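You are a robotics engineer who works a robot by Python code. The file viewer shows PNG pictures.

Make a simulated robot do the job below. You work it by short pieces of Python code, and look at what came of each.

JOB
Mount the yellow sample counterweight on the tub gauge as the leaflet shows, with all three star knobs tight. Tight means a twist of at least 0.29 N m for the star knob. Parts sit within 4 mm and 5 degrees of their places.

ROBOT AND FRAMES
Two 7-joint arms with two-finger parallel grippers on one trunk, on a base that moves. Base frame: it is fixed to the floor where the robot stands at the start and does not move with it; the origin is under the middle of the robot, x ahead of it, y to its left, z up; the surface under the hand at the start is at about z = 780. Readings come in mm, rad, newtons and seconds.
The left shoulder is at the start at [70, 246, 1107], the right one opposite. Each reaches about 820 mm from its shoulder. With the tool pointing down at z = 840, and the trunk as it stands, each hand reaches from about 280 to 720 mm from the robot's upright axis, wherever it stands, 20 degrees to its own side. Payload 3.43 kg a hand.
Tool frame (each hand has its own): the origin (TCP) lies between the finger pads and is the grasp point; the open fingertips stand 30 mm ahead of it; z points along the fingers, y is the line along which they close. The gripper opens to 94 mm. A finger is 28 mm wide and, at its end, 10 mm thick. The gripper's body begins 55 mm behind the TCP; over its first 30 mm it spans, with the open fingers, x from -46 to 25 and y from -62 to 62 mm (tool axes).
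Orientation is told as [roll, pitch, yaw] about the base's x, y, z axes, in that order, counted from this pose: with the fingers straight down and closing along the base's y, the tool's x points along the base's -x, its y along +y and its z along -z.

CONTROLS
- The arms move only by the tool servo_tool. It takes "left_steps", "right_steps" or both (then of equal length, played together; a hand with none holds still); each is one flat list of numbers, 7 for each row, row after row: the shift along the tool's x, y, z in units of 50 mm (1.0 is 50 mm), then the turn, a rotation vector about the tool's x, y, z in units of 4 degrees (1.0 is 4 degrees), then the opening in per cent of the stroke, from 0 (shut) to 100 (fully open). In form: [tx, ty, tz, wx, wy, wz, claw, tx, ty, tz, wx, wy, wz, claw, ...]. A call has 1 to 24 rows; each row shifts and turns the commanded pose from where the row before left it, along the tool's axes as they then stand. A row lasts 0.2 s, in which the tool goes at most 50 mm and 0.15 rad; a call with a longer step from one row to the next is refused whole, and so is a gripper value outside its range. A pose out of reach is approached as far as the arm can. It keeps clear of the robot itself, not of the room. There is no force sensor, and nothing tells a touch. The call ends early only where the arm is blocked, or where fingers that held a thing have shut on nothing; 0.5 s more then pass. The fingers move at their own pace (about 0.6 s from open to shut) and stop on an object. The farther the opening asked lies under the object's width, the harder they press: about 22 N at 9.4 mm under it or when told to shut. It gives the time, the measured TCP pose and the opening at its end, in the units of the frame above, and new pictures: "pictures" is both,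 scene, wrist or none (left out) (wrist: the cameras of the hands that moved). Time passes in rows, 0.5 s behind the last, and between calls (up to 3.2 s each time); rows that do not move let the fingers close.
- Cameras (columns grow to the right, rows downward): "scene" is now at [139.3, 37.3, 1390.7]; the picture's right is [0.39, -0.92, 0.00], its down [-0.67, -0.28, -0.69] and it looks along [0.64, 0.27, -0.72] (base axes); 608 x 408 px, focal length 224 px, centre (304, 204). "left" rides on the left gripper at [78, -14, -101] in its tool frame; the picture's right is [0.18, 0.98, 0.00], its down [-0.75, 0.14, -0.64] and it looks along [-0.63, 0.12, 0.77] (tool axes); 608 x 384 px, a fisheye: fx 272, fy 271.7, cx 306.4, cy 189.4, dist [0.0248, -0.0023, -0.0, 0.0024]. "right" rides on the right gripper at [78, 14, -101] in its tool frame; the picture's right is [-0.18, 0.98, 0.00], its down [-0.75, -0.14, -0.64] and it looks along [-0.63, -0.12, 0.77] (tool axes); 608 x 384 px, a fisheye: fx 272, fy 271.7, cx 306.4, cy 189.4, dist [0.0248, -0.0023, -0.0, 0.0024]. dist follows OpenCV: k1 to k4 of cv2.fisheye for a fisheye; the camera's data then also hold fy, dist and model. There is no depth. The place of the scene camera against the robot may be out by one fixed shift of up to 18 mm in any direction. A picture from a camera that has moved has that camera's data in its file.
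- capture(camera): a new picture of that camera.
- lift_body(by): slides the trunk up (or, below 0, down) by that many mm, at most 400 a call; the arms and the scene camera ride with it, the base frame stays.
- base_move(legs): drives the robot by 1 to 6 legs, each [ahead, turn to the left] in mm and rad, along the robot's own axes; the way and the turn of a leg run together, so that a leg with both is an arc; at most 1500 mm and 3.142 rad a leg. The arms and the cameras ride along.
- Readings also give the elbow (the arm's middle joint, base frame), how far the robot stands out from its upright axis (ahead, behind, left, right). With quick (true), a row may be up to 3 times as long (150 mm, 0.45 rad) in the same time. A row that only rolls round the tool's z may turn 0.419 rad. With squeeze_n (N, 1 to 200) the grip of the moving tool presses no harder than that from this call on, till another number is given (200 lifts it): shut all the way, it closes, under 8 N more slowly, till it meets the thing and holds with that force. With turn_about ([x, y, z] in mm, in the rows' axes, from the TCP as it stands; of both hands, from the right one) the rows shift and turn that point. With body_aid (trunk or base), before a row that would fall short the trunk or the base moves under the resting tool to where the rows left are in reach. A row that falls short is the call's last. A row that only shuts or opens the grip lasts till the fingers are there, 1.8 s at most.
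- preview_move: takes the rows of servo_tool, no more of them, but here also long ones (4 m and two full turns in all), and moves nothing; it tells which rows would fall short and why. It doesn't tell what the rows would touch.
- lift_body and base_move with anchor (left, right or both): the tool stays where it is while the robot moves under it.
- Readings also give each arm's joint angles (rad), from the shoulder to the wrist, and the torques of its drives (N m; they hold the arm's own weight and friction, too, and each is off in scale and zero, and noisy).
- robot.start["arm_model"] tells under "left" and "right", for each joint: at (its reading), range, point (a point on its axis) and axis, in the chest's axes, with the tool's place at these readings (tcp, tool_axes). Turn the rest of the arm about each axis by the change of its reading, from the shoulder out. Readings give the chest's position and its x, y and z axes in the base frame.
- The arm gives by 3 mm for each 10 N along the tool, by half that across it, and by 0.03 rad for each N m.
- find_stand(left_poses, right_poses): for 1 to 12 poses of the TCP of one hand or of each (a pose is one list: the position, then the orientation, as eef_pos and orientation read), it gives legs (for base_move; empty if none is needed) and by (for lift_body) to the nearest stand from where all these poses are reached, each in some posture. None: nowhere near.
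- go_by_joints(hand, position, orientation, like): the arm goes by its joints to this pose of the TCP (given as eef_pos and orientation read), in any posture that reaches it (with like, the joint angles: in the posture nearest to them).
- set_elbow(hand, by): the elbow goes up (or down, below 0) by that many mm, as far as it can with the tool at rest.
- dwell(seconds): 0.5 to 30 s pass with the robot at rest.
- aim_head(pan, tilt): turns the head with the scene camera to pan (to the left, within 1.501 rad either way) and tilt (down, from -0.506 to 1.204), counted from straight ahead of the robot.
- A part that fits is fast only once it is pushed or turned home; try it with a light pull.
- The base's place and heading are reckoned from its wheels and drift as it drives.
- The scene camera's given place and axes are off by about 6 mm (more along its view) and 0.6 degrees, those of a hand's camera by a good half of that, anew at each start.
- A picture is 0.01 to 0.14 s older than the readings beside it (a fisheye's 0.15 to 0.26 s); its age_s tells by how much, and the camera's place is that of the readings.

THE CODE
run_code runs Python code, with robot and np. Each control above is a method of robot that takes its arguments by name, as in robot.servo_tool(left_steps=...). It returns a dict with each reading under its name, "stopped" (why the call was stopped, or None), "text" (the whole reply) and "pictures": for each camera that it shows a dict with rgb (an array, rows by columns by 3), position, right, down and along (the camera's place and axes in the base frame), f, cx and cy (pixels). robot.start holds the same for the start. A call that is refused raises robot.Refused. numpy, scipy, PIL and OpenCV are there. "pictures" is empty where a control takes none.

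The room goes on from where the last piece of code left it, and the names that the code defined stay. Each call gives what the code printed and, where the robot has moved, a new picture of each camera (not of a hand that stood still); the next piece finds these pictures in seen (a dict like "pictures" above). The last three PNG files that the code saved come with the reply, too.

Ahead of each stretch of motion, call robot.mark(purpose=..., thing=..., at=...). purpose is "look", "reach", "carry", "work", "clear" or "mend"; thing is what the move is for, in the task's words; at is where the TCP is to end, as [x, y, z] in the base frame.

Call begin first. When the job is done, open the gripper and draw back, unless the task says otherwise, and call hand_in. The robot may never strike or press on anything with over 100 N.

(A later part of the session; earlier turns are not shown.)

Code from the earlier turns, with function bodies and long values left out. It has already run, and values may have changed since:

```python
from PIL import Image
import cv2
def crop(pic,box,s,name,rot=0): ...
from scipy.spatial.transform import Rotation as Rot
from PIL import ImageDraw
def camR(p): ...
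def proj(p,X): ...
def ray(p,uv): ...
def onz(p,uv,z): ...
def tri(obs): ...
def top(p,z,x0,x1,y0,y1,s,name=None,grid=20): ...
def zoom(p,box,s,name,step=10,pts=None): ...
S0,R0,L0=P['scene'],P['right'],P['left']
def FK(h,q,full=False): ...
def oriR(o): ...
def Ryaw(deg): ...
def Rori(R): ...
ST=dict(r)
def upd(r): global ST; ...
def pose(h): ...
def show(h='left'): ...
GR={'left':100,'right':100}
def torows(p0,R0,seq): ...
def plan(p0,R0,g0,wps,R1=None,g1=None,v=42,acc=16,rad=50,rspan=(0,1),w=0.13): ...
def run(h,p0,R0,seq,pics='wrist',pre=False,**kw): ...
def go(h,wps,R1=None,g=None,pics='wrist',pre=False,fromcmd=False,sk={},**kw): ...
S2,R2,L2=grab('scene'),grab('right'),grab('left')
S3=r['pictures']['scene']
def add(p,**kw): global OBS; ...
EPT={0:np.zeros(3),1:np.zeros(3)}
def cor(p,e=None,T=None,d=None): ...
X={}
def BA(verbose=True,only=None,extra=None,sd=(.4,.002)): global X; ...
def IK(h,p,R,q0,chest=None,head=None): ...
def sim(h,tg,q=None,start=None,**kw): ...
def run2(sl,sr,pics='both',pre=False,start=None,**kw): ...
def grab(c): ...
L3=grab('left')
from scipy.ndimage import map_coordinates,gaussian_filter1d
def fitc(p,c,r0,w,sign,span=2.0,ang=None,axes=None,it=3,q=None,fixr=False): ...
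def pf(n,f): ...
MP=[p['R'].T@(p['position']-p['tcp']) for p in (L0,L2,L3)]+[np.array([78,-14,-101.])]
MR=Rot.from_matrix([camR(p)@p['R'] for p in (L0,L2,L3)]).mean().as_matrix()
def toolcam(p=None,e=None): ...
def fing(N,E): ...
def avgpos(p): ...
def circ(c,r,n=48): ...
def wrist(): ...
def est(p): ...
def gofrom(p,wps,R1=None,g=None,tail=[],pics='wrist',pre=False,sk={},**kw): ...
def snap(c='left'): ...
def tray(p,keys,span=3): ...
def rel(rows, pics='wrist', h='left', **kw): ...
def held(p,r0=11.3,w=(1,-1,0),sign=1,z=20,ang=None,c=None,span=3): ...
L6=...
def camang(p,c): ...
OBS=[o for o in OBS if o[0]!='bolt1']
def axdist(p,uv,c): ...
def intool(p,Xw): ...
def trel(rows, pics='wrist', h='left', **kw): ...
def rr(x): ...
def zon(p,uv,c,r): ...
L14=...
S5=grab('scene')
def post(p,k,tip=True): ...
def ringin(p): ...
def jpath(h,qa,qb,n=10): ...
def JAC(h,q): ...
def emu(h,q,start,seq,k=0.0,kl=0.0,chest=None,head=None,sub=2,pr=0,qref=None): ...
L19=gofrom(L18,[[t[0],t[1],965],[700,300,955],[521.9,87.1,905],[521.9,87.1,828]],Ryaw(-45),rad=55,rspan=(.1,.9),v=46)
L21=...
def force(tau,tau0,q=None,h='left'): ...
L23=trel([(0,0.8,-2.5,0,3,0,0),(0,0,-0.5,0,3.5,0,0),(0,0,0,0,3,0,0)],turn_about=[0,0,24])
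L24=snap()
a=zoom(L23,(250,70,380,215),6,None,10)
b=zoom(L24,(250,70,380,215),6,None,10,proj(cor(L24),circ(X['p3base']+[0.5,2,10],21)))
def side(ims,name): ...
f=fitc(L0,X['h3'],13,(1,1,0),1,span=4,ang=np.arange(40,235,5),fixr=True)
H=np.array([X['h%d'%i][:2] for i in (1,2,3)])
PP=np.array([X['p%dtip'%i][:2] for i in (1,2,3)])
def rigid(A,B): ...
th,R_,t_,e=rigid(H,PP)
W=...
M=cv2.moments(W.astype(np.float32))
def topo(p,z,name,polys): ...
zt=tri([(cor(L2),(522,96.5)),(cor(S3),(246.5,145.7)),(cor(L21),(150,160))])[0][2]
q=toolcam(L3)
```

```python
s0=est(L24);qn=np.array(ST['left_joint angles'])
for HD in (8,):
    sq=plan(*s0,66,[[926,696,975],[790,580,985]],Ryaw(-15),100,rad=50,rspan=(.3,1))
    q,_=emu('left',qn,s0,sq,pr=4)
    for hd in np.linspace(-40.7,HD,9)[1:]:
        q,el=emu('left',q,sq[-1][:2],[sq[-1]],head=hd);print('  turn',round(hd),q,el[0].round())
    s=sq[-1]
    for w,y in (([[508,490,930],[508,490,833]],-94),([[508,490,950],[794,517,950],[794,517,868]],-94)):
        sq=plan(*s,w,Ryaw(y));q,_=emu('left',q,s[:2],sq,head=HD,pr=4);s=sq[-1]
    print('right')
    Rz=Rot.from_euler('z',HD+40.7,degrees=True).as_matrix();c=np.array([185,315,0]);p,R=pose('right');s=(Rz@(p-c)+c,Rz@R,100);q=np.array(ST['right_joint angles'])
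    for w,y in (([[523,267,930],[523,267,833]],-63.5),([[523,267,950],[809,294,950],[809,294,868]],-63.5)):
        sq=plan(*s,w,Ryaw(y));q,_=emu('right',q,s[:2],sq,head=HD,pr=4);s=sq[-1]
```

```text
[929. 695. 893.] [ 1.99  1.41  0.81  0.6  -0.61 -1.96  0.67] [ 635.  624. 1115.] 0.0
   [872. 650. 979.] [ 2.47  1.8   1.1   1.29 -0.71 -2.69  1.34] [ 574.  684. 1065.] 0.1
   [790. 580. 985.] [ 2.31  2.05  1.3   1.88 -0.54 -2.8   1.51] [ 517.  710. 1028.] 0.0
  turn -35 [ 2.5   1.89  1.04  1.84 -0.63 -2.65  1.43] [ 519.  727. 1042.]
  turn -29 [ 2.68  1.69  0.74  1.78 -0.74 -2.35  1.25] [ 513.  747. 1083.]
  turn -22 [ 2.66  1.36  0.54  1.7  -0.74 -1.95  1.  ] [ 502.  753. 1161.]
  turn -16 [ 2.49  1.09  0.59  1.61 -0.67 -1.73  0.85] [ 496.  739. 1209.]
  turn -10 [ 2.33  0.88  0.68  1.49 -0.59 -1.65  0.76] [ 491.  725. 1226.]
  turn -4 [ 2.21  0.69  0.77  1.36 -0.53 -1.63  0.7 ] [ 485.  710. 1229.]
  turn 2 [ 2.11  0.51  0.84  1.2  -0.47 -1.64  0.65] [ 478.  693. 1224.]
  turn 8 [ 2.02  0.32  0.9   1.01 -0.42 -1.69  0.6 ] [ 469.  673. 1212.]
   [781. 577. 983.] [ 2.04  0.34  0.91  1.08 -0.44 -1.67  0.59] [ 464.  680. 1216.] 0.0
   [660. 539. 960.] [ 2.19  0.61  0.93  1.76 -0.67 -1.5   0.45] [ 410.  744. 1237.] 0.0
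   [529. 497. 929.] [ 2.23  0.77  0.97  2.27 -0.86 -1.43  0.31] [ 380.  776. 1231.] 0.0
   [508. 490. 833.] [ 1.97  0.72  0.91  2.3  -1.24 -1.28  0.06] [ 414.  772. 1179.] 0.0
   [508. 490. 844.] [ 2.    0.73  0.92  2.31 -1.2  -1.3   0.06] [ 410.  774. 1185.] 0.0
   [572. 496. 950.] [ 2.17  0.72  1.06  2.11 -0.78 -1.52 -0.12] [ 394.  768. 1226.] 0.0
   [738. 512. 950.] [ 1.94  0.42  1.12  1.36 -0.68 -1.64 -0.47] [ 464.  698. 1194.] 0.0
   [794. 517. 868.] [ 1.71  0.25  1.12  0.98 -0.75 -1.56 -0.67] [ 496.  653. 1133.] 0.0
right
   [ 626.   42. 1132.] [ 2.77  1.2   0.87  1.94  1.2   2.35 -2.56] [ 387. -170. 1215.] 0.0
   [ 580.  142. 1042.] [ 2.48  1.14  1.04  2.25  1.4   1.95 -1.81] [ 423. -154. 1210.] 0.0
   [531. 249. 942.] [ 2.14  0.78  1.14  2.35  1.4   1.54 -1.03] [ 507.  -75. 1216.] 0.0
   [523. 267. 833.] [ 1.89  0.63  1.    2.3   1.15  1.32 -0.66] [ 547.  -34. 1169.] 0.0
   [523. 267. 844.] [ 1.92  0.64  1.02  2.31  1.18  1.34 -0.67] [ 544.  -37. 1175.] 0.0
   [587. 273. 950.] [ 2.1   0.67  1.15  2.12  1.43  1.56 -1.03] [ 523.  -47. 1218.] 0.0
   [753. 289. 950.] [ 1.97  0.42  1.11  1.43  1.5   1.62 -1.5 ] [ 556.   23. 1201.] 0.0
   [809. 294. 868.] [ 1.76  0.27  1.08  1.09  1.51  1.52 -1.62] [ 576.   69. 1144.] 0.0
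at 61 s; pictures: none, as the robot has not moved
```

```python
robot.mark(purpose="reach",thing="yellow counterweight",at=[508,490,833])
L25=gofrom(L24,[[927,696,955],[795,570,950]],Ryaw(-20),100,rad=35,rspan=(.3,1))
r=upd(robot.base_move(legs=[[0,float(np.radians(48.5))]],anchor='left'));print(r['text'])
```

```text
left t 63.7 [794.7 570.3 952.6] [  0.06  -0.34 -19.77] gap 93.8 
  q [ 2.26  2.06  1.24  1.89 -0.79 -2.51  1.2 ] tau [ 2.44 -9.23  7.67  1.67  0.03  0.08 -0.01] elb [511.3, 712.3, 1025.2] chest [184.5, 314.8, 1104.7]
  err [-0.3  0.3  2.6] [-0.06 -0.34  0.23]
time_s: 71.4
left_eef_pos: [793.0, 574.6, 951.7]
left_orientation: [-0.001, -0.004, -0.345]
left_finger_gap: 93.8
left_joint angles: [1.888, 0.347, 1.065, 1.007, -0.588, -1.695, 0.574]
left_joint torques: [18.16, 0.65, 5.65, -3.59, -0.05, 0.04, 0.0]
left_elbow: [474.0, 683.2, 1182.0]
right_eef_pos: [630.2, 36.1, 1138.7]
right_orientation: [0.002, -0.003, -0.63]
right_finger_gap: 94.0
right_joint angles: [2.789, 1.194, 0.853, 1.913, 1.192, 2.37, -2.616]
right_joint torques: [9.24, -7.85, 7.85, -3.13, 0.06, -0.1, 0.02]
right_elbow: [385.9, -167.7, 1219.3]
trunk travel left (down, up): [-686.0, 154.0]
robot x, y, heading: [182.9, 318.6, 0.144]
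stands out: [699.0, 272.0, 400.0, 582.0]
chest position: [184.2, 314.8, 1106.3]
chest axes: [[0.9899, 0.1415, -0.0001], [-0.1415, 0.9899, 0.0], [0.0001, 0.0, 1.0]]
head pan, tilt: [0.848, 0.878]
at 71 s; pictures: scene, right, left
```

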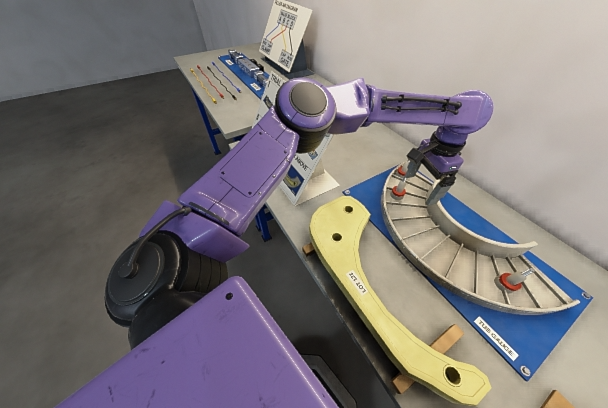

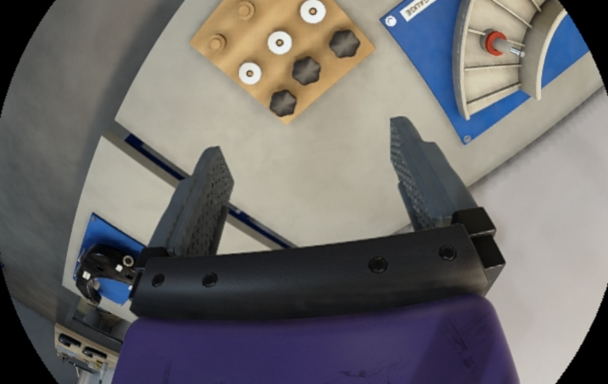

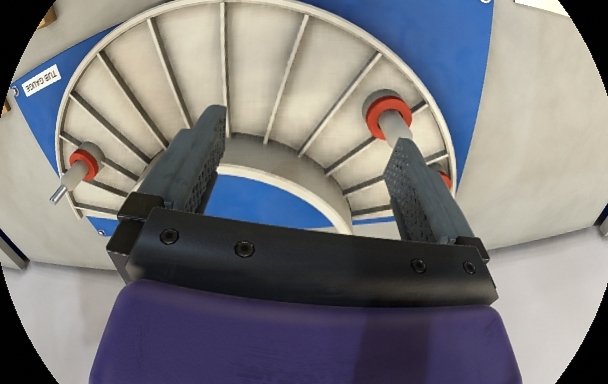

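```python
CUR=2;EPT[2]=np.zeros(3)
def grab(c):
    p=dict(seen[c]);p['cam']=c;p['ep']=CUR
    if c!='scene': p['tcp'],p['R']=pose(c);p['gap']=ST[c+'_finger_gap']
    avgpos(p);return p
S6,R6,L26=grab('scene'),grab('right'),grab('left')
robot.mark(purpose="look",thing="yellow counterweight and tub gauge",at=[793,575,952])
r=upd(robot.aim_head(pan=0.1,tilt=0.95));S7=r['pictures']['scene'];S7['ep']=CUR
def allp(p): return [proj(cor(p),x) for x in X.values()]
zoom(R6,(180,0,560,150),3.6,'a.png',10,allp(R6))
side([zoom(L25,(0,70,130,250),5,None,10,allp(L25)),zoom(L26,(0,70,130,250),5,None,10,allp(L26))],'b.png')
zoom(S7,(140,110,440,320),4.3,'c.png',10,allp(S7))
```

```text
at 73 s; pictures: scene, a.png, b.png, c.png
```

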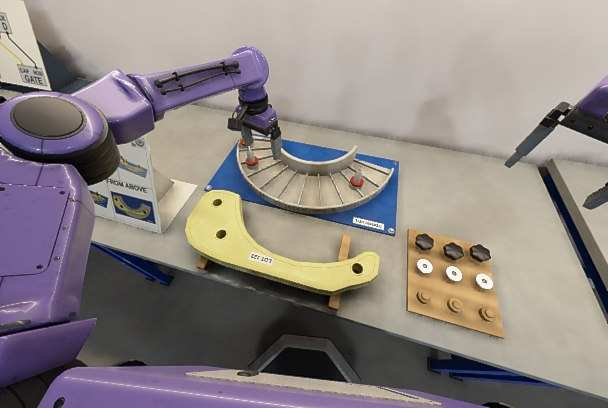

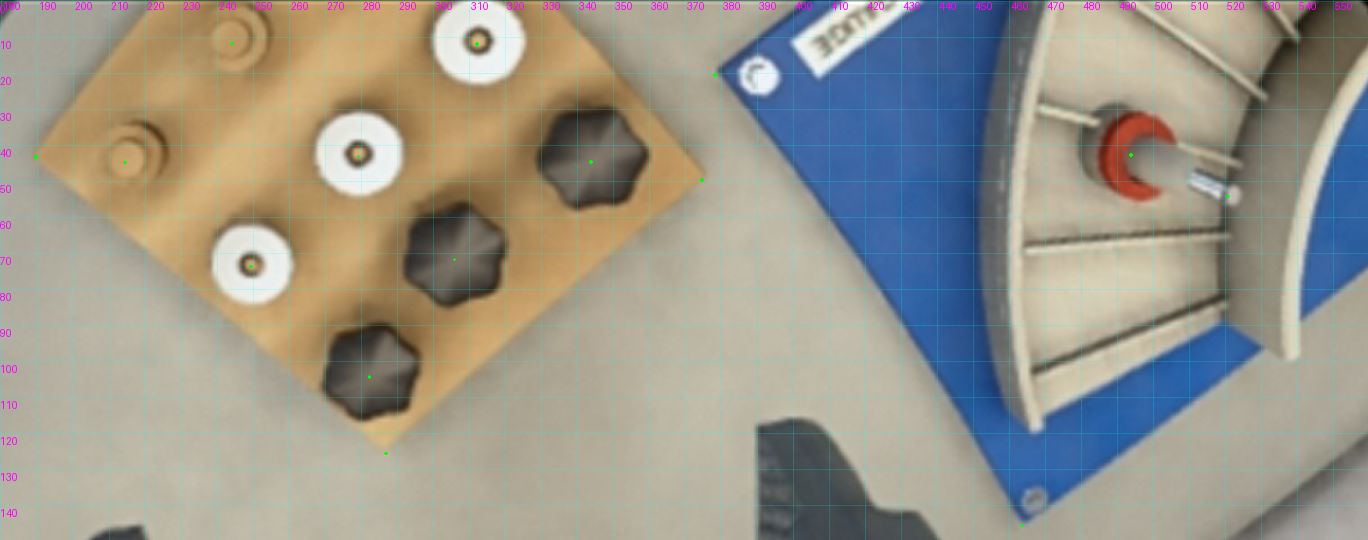

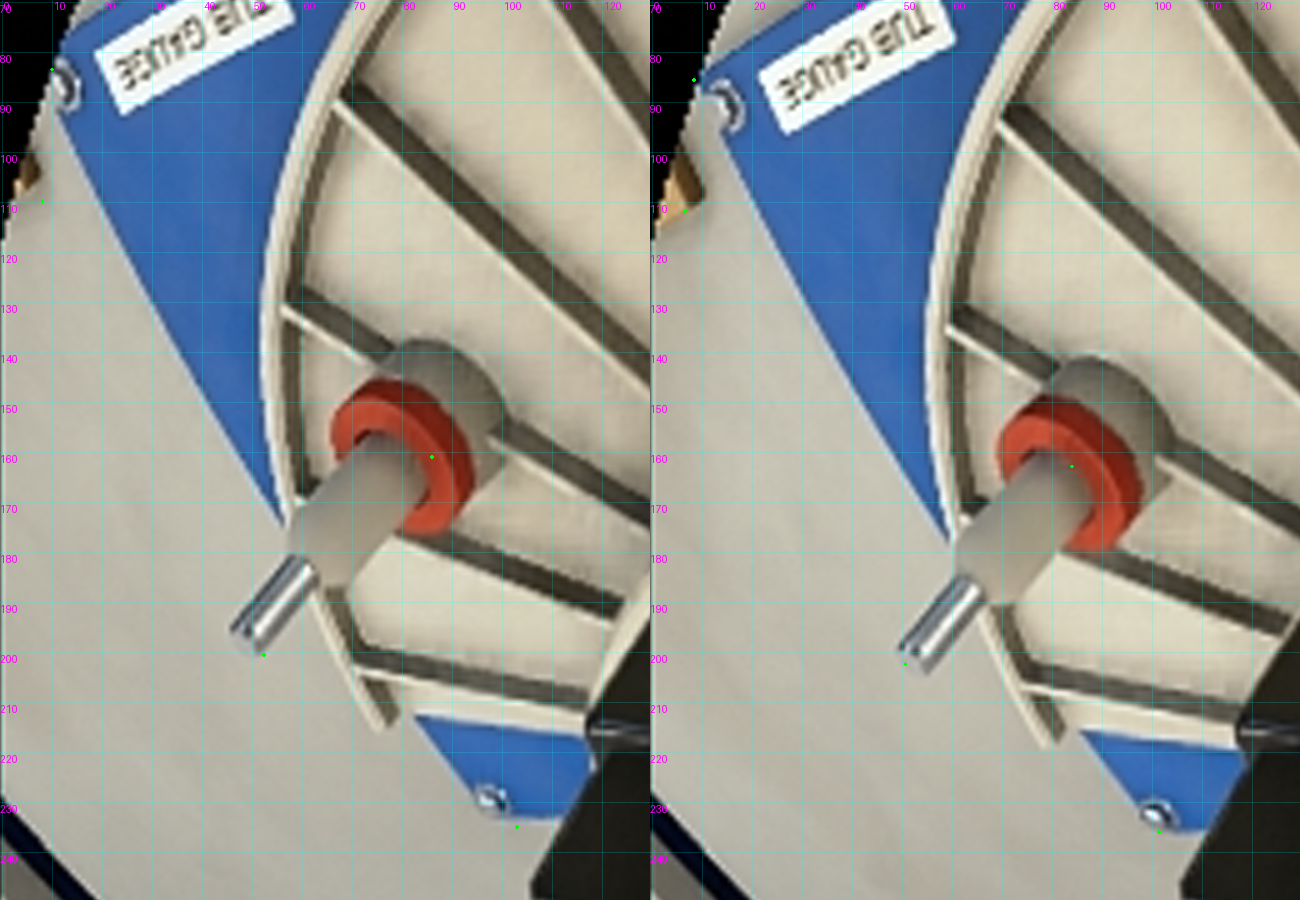

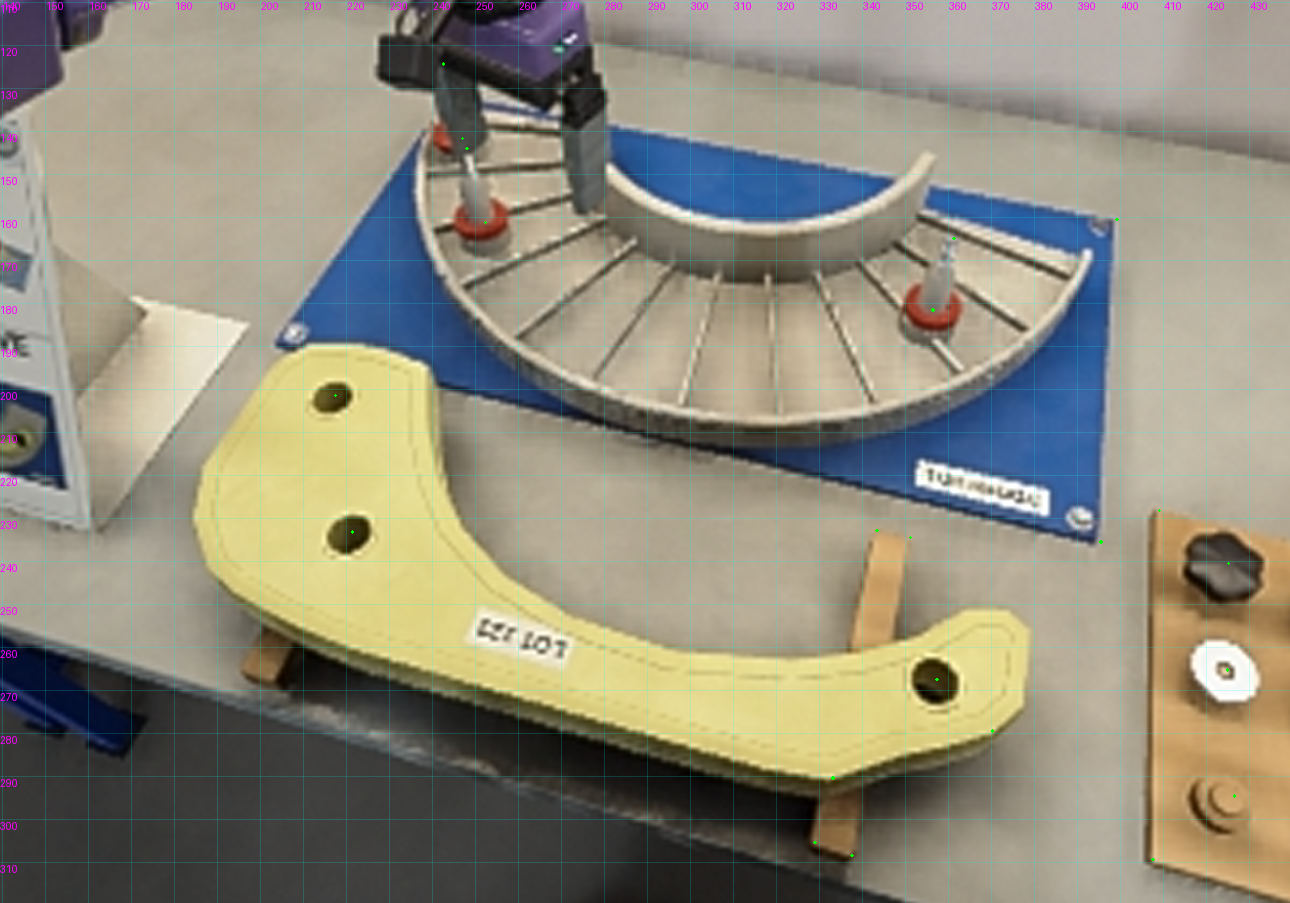

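```python
tray(R6,['wR','wM','wL']);add(R6,trayNR=(189.3,42.3),trayFR=(287,124.8),trayFL=(375.8,48.6),blueNR=(379.3,19.8),blueFR=(464.3,145),p1tip=(522,53.8))
add(L26,p1tip=(51.3,202))
for p in (S6,S7):
    for k in ('h1','h2','h3'):
        f=fitc(p,X[k],13,(1,1,0),1,span=4);add(p,**{k:f['uv']})
tray(S7,['wR','wM','wL'],span=4);add(S7,blueNR=(394.3,235.2),blueFR=(398.3,160.2),p1tip=(360,165.3),trayFL=(408,228),barF_R=(350.3,234.2),barF_L=(342.5,233))
def Tmap(ep):
    T=EPT[ep];Rz=Rot.from_rotvec([0,0,T[2]]).as_matrix();c=np.array([185,316,0]);return Rz,c-Rz@c+[T[0],T[1],0]
MPR=[];R0['tcp']=np.array(robot.start['right_eef_pos']);R0['R']=oriR(robot.start['right_orientation'])
for p in (R0,R2,R6): MPR.append(p['R'].T@(p['position']-p['tcp']))
MPR.append(np.array([78,14,-101.]));MPS={'left':MP,'right':MPR}
MRS={'left':MR,'right':Rot.from_matrix([camR(p)@p['R'] for p in (R0,R2,R6)]).mean().as_matrix()}
def avgpos(p):
    if p['cam']!='scene' and not p.get('avg'):
        M=MPS[p['cam']];m=p['R'].T@(p['position']-p['tcp'])
        if min(np.abs(m-x).max() for x in M)>1e-6: M.append(m)
        p['position']=(p['position']+p['tcp']+p['R']@np.mean(M,0))/2;p['avg']=True
for p in (R0,R2,R6): avgpos(p)
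def snap(c='left'):
    p=robot.capture(camera=c)['pictures'][c];p['cam']=c;p['ep']=CUR
    if c!='scene': p['tcp'],p['R']=pose(c);p['gap']=ST[c+'_finger_gap']
    avgpos(p);return p
def wrist(c='left'):
    p=ST['pictures'][c];p['ep']=CUR;p['gap']=ST[c+'_finger_gap'];avgpos(p);return p
def est(p):
    d=p.get('d',np.zeros(6));Rz,t=Tmap(p['ep'])
    return Rz@(p['position']-p['R']@np.mean(MPS[p['cam']],0)+d[:3])+t,Rz@Rot.from_rotvec(d[3:]).as_matrix()@p['R']
def toolcam(p=None,e=None):
    q=dict(L3 if p is None else p);q['position']=np.mean(MPS[q['cam']],0);q['right'],q['down'],q['along']=MRS[q['cam']]
    return cor(q,e,np.zeros(3),np.zeros(6))
print(np.mean(MP,0),np.std(MP,0),len(MP))
BA(extra=fing,sd=(.7,.002),only=['p1tip','p2tip','p3tip','p1base','h1','h2','h3'])
st={'left':est(L26),'right':est(R6)}
sl=plan(*st['left'],100,[[520,495,935],[508,490,895]],Ryaw(-94),100)
sr=plan(*st['right'],100,[[528,255,945],[523,267,895]],Ryaw(-63.5),100,v=36)
robot.mark(purpose="reach",thing="yellow counterweight",at=[508,490,833])
r=run2(sl,sr,start=st,pics=None)
```

```text
wR [589.93 -55.56 804.52] r 18.68 mad 0.18 n 72 [249.47  73.04]
wM [593.22  14.77 804.49] r 18.57 mad 0.11 n 72 [279.27  42.3 ]
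wL [596.55  85.2  804.49] r 18.64 mad 0.12 n 58 [312.5   10.94]
wR [589.62 -54.44 804.52] r 18.87 mad 0.28 n 72 [483.97 280.8 ]
wM [593.19  15.33 804.49] r 18.99 mad 0.21 n 72 [453.62 272.9 ]
wL [596.39  85.2  804.49] r 18.70 mad 0.32 n 71 [424.44 265.44]
[  77.91  -15.46 -100.23] [1.01 0.79 0.72] 26
rms 0.2820684106968119
scene [ 6.27  2.64 17.15] [-0.24  0.38  0.44]
left [-2.58  2.8   3.57] [-0.36  0.48 -0.2 ]
right [ 0.78 -2.19 -0.21] [-0.18  0.12 -0.06]
ep 0 [ 2.09 -2.45] -0.3916205793140087
ep 2 [ 0.49 -1.59] -0.10208836975043924
p1base [823.26 284.08 823.88]
p1tip [823.25 284.07 897.33]
p2tip [833.86 639.61 897.56]
p3tip [925.55 695.61 897.41]
h1 [537.17 256.88 839.15]
h2 [547.44 613.25 839.13]
h3 [639.84 669.24 839.13]
  big p1base scene None [ 0.49 -1.01]
  big p3tip left [ 770.9  283.  1140.4] [1.43 0.43]
  big blueNR left [515.1 -52.8 826.7] [ 0.58 -1.17]
13 every row is in reach
left t 76.3 [505.4 492.6 895.5] [  0.    -0.11 -93.97] gap 93.8 
  q [ 1.97  0.84  1.12  2.35 -1.03 -1.53  0.1 ] tau [10.56 -0.01  6.42 -1.59  0.04 -0.06  0.06] elb [389.6, 792.2, 1179.1] chest [184.1, 315.5, 1105.2]
  err [-2.6  2.6  0.5]
right t 76.3 [522.6 270.8 894.6] [ -0.11   0.   -63.31] gap 94.0 
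  q [ 2.04  0.67  1.09  2.34  1.32  1.42 -0.74] tau [11.95  0.29  7.06 -2.19 -0.09 -0.13  0.  ] elb [530.6, -46.4, 1204.0] chest [184.1, 315.5, 1105.2]
  err [-0.4  3.8 -0.4]
at 76 s; pictures: scene, right, left
```

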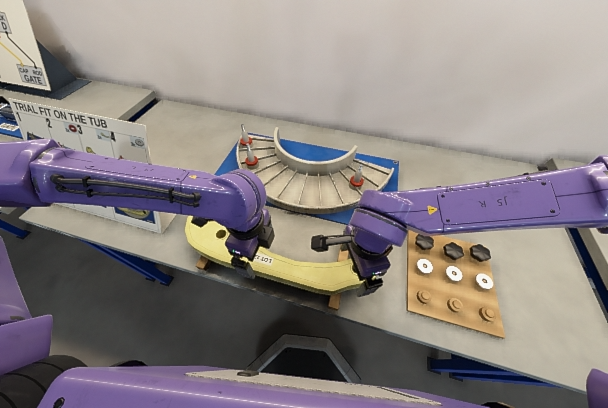

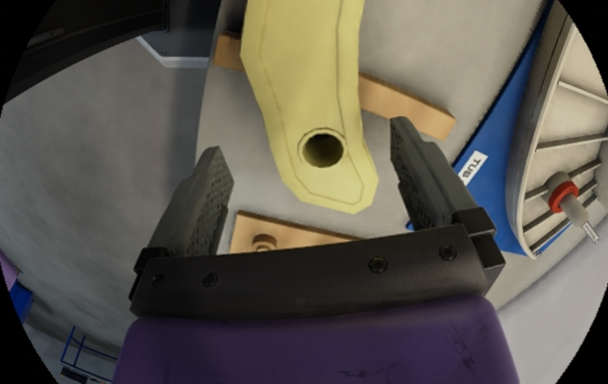

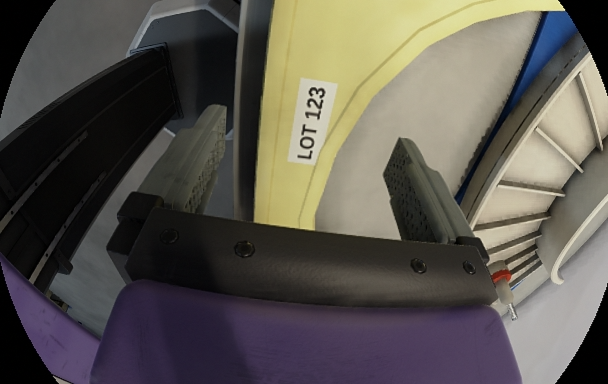

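```python
L27,R7=snap('left'),snap('right')
side([zoom(R7,(190,135,250,200),7,None,10),zoom(R7,(375,105,435,175),7,None,10),zoom(R7,(560,195,608,255),7,None,10,allp(R7))],'a.png')
side([zoom(L27,(275,65,350,175),7,None,10),zoom(L27,(480,250,570,330),7,None,10,allp(L27))],'b.png')
zoom(L0,(360,70,415,110),14,'c.png',10)
f=fitc(R7,X['h1'],13,(1,1,0),1,span=3);pf('h1',f)
```

```text
h1 [537.47 256.03 839.15] r 13.59 mad 0.10 n 72 [322.58 150.89]
at 76 s; pictures: a.png, b.png, c.png
```

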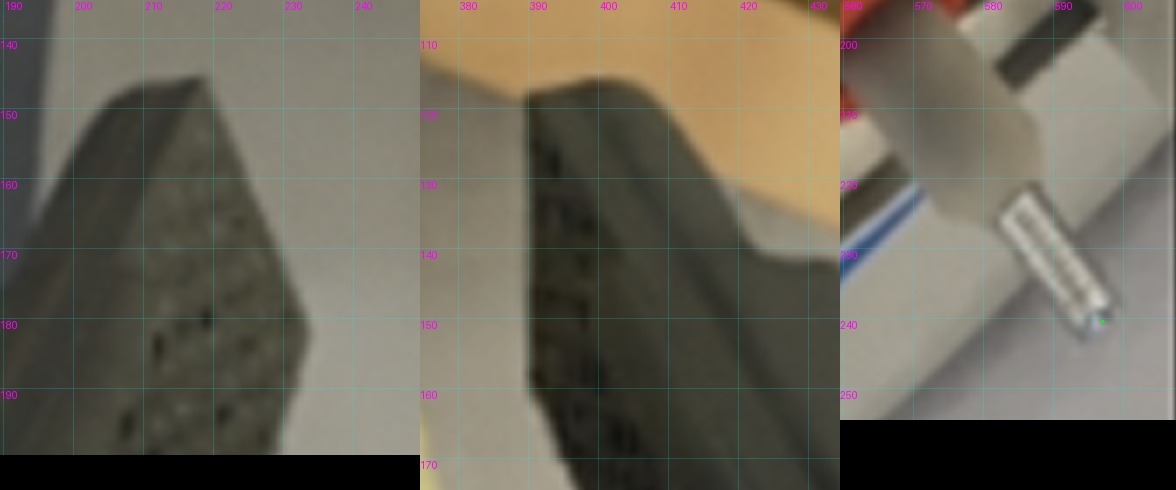

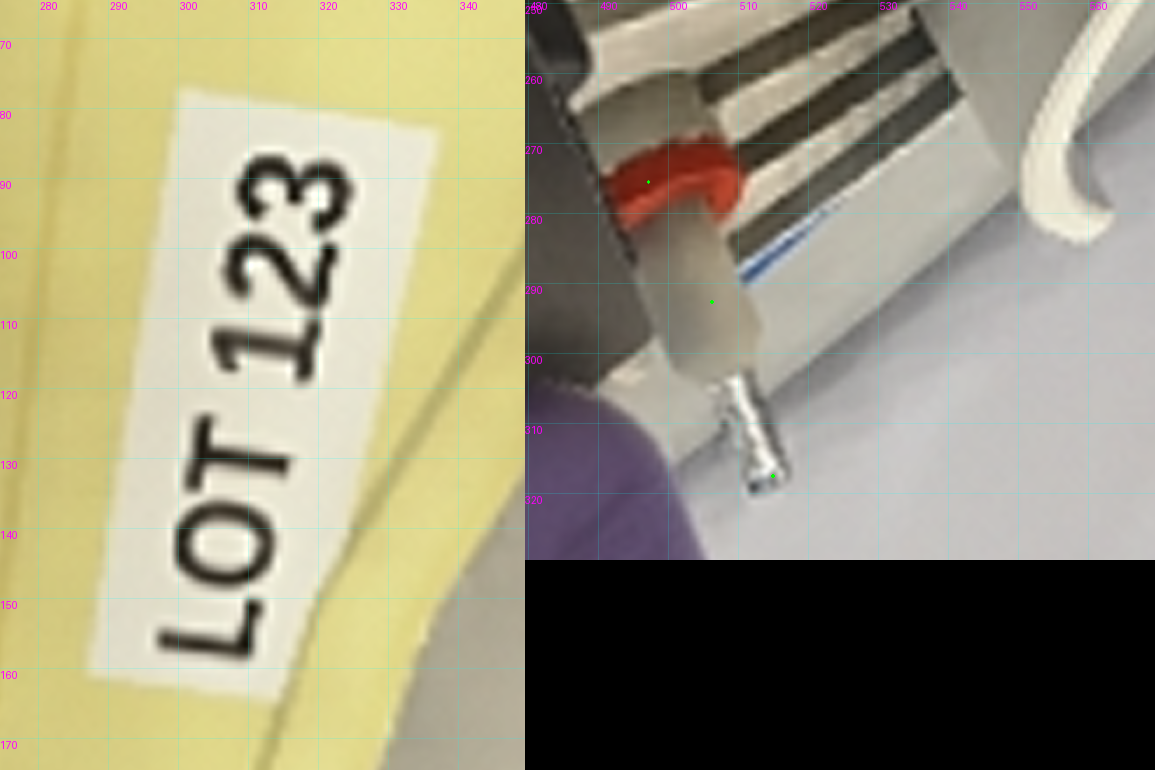

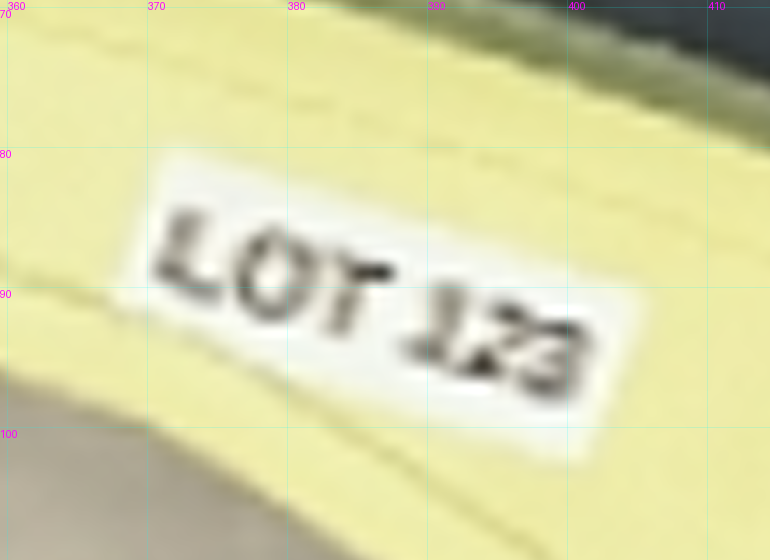

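```python
add(R7,h1=f['uv'],p1tip=(596.3,240.8))
add(L27,la=(286.8,161),lb=(300,77),lc=(337.6,83),ld=(314.4,165),p1tip=(514.4,318.5))
add(L0,la=(371,79.5),lb=(406.2,90.3),lc=(401.2,103),ld=(367,91.3))
def fing2(N,E):
    r=fing(N,E);q=toolcam(R7,E[2])
    A,B,C,D=[onz(q,uv,30) for uv in [(218.8,145),(389.3,118),(234,182.3),(389.7,159)]]
    r+=[(A[1]+B[1])/2/.2,(A[0]-B[0])/.3,(A[0]+C[0]+B[0]+D[0])/4/.4,(B[1]-A[1]-94.9)/.4]
    r+=[(N[k][2]-N['h1'][2]-.3)/.3 for k in ('la','lb','lc','ld')]
    return r
BA(extra=fing2,sd=(.7,.002),only=['p1tip','p2tip','p3tip','p1base','h1','h2','h3','la','lb','lc','ld'])
def edges(p,z,xs,ys):
    q=toolcam(p);img=p['rgb'].astype(float);img=img[...,0]+img[...,1]-2*img[...,2];out=[]
    for x in xs:
        y=np.arange(-45,45,.1);uv=proj(q,np.c_[0*y+x,y,0*y+z]);g=gaussian_filter1d(map_coordinates(img,[uv[:,1],uv[:,0]],order=3),4,order=1)
        out.append((x,y[:300][g[:300].argmax()],y[600:][g[600:].argmin()]))
    out=np.array(out);print(out);return proj(q,np.vstack([np.c_[out[:,0],out[:,i],0*out[:,0]+z] for i in (1,2)]))
zl=intool(L27,X['la'])[2];zr=intool(R7,X['h1'])[2];print(zl,zr,est(L27)[0],est(R7)[0])
a=edges(L27,zl,[-13,-6,0,6,13],0);b=edges(R7,zr,[-13,-6,0,6,13],0)
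side([zoom(L27,(230,60,410,200),4,None,10,a),zoom(R7,(230,60,410,200),4,None,10,b)],'a.png')
zoom(L19,(500,0,608,170),6,'b.png',10)
```

```text
rms 0.27680044530202064
scene [ 6.54  2.61 17.14] [-0.26  0.37  0.39]
left [-2.55  2.79  3.49] [-0.34  0.47 -0.24]
right [ 0.74 -1.91 -0.16] [-0.21  0.16 -0.15]
ep 0 [ 2.08 -2.15] -0.4319686839703808
ep 2 [ 0.47 -0.07] -0.1817799947328074
p1base [823.15 284.1  823.83]
p1tip [823.14 284.1  897.36]
p2tip [833.71 639.57 897.58]
p3tip [925.39 695.59 897.44]
h1 [537.18 256.79 839.22]
h2 [547.2  612.94 839.2 ]
h3 [639.47 668.85 839.2 ]
la [495.5  458.83 839.41]
lb [498.04 519.04 839.55]
lc [520.26 518.29 839.6 ]
ld [514.97 457.88 839.5 ]
  big p3tip left [ 770.9  283.  1140.4] [1.46 0.46]
  big blueNR left [515.1 -52.8 826.7] [ 0.6  -1.14]
55.87973264169317 55.54907989895322 [507.49 491.19 895.23] [522.75 269.41 894.78]
[[-13.  -31.   24. ]
 [ -6.  -31.1  25.8]
 [  0.  -31.3  27.4]
 [  6.  -31.9  28.9]
 [ 13.  -31.5  30.8]]
[[-13.  -25.9  36.5]
 [ -6.  -25.8  35.8]
 [  0.  -25.6  35.8]
 [  6.  -25.2  35.4]
 [ 13.  -24.8  34.8]]
at 76 s; pictures: a.png, b.png
```

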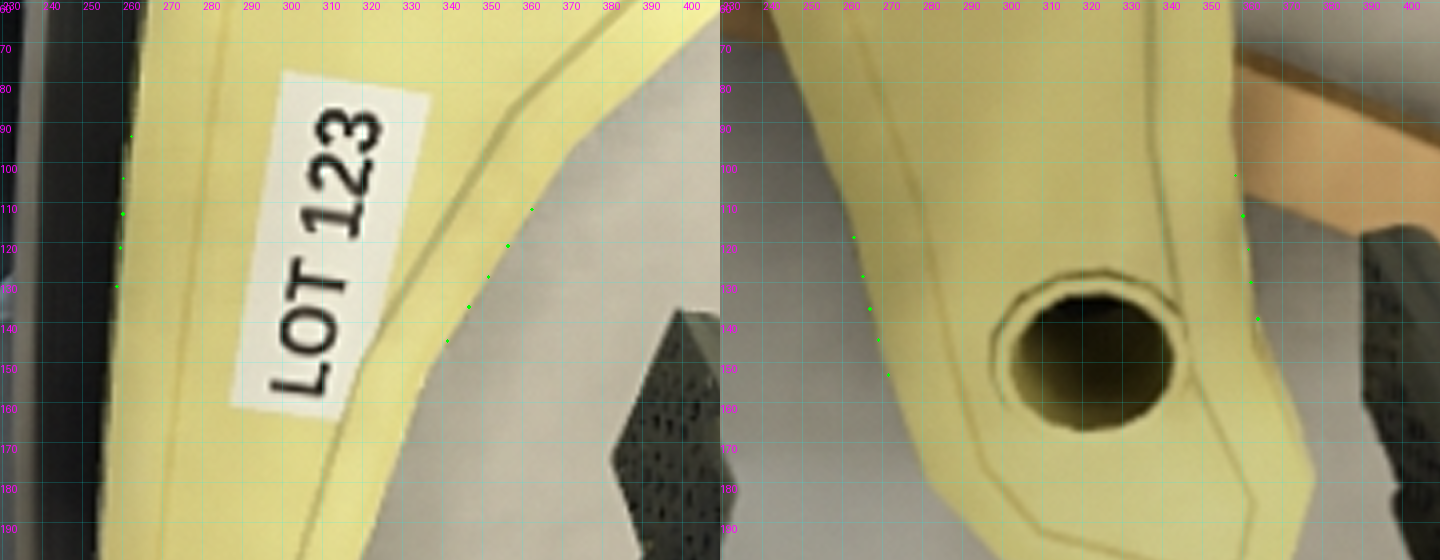

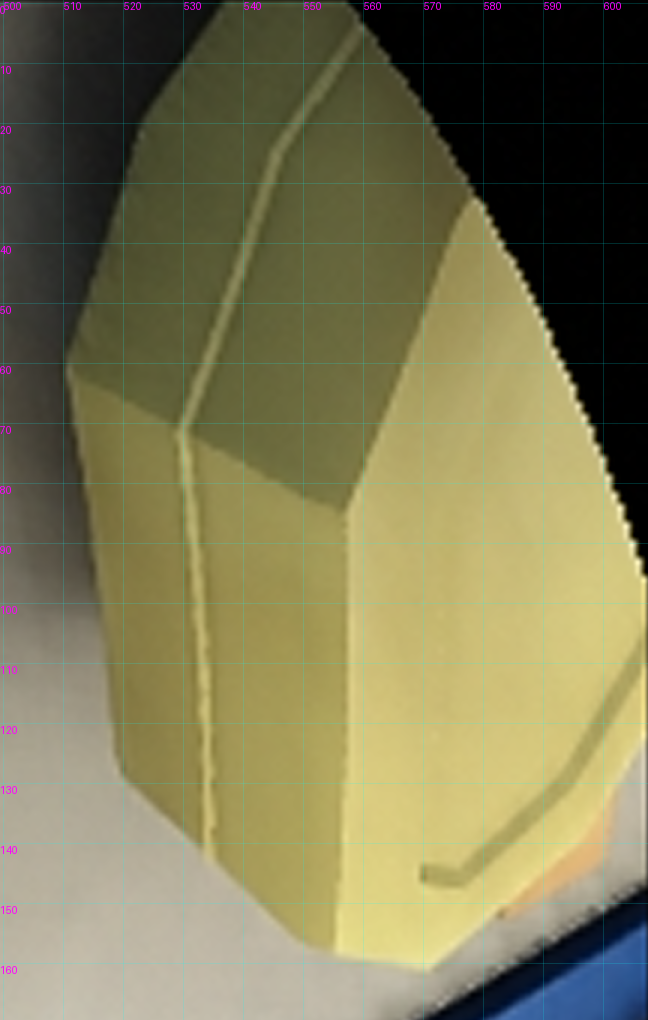

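```python
st={'left':est(L27),'right':est(R7)}
gl=st['left'][0]+st['left'][1]@[0,-0.3,0];gl[2]=833
gr=st['right'][0]+st['right'][1]@[0,5.3,0];gr[2]=833
sl=plan(*st['left'],100,[gl+[0,0,35],gl],Ryaw(-94),90,v=24,acc=10,rad=10)
sr=plan(*st['right'],100,[gr+[0,0,35],gr],Ryaw(-63.5),90,v=24,acc=10,rad=10)
robot.mark(purpose="reach",thing="yellow counterweight",at=[float(v) for v in gl])
r=run2(sl,sr,start=st,pics=None)
L28,R8=snap('left'),snap('right');T0={h:np.array(ST[h+'_joint torques']) for h in ('left','right')}
f=fitc(R8,X['h1'],13.5,(1,1,0),1,span=3);pf('h1',f)
def trel2(rl,rr,pics=None,**kw):
    fl=lambda rows:[float(x) for r_ in rows for x in (r_[0]/50,r_[1]/50,r_[2]/50,r_[3]/4,r_[4]/4,r_[5]/4,r_[6])]
    upd(robot.servo_tool(left_steps=fl(rl),right_steps=fl(rr),**({'pictures':pics} if pics else {}),**kw));GR['left']=rl[-1][6];GR['right']=rr[-1][6];show('left');show('right')
def forces():
    for h in T0: print('  F',h,pose(h)[1]@force(ST[h+'_joint torques'],T0[h],h=h))
trel2([(0,0,0,0,0,0,0)],[(0,0,0,0,0,0,0)]);forces()
L29,R9=snap('left'),snap('right')
if min(ST['left_finger_gap'],ST['right_finger_gap'])>55:
    robot.mark(purpose="carry",thing="yellow counterweight",at=[float(gl[0]+286),float(gl[1]+26.8),868])
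    rows=[(0,0,-d,0,0,0,0) for d in (4,8,8,5)]
    trel2(rows,rows);forces()
    L30,R10=snap('left'),snap('right')
    side([zoom(p,(220,40,420,250),2.5,None,10) for p in (L28,L29,L30)],'a.png')
    side([zoom(p,(220,40,420,250),2.5,None,10) for p in (R8,R9,R10)],'b.png')
```

```text
4 every row is in reach
left t 77.6 [506.1 492.  831.5] [ -0.06  -0.11 -93.91] gap 85.0 
  q [ 1.81  0.81  1.05  2.31 -1.26 -1.43  0.1 ] tau [10.51  0.38  6.51  0.69 -0.09  0.05 -0.02] elb [404.1, 787.8, 1143.7] chest [184.1, 315.5, 1105.6]
  err [-1.09  0.79 -1.5 ]
right t 77.6 [527.5 272.2 832.8] [ -0.11  -0.06 -63.6 ] gap 85.3 
  q [ 1.91  0.6   1.    2.28  1.18  1.31 -0.66] tau [11.36  0.45  6.39  0.03 -0.17 -0.11  0.  ] elb [548.7, -28.4, 1173.4] chest [184.1, 315.5, 1105.6]
  err [ 0.01  0.42 -0.2 ]
h1 [535.85 257.94 839.22] r 13.41 mad 0.10 n 72 [316.12 217.24]
left t 78.5 [505.6 491.9 831.9] [ -0.06  -0.11 -93.97] gap 68.8 
  q [ 1.81  0.81  1.05  2.31 -1.26 -1.43  0.1 ] tau [10.43  0.47  6.6   0.38 -0.28  0.12  0.05] elb [404.1, 787.8, 1143.7] chest [183.7, 315.4, 1105.6]
right t 78.5 [526.3 271.4 833. ] [ -0.11  -0.17 -63.6 ] gap 68.2 
  q [ 1.91  0.6   1.    2.28  1.18  1.31 -0.66] tau [12.76 -0.3   7.   -1.86 -0.34 -0.18 -0.3 ] elb [548.7, -28.4, 1173.4] chest [183.7, 315.4, 1105.6]
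  F left [-1.2   0.63  1.11]
  F right [-1.89 -0.12 -1.97]
left t 80.2 [506.2 492.1 858.6] [  0.06  -0.69 -94.14] gap 64.3 
  q [ 1.87  0.83  1.09  2.34 -1.18 -1.47  0.1 ] tau [14.34  1.88  9.8  -1.33 -0.53 -0.84  0.26] elb [398.6, 790.8, 1157.7] chest [185.9, 315.6, 1107.0]
right t 80.2 [528.4 274.6 856.5] [ -0.29   0.23 -63.2 ] gap 68.3 
  q [ 1.95  0.62  1.03  2.29  1.24  1.34 -0.7 ] tau [13.18  1.23  7.46 -1.64 -0.11  0.79  0.29] elb [542.9, -32.4, 1185.1] chest [185.9, 315.6, 1107.0]
  F left [ -1.71  -5.28 -13.51]
  F right [-1.33  5.7  -8.71]
at 80 s; pictures: scene, right, left, a.png, b.png
```

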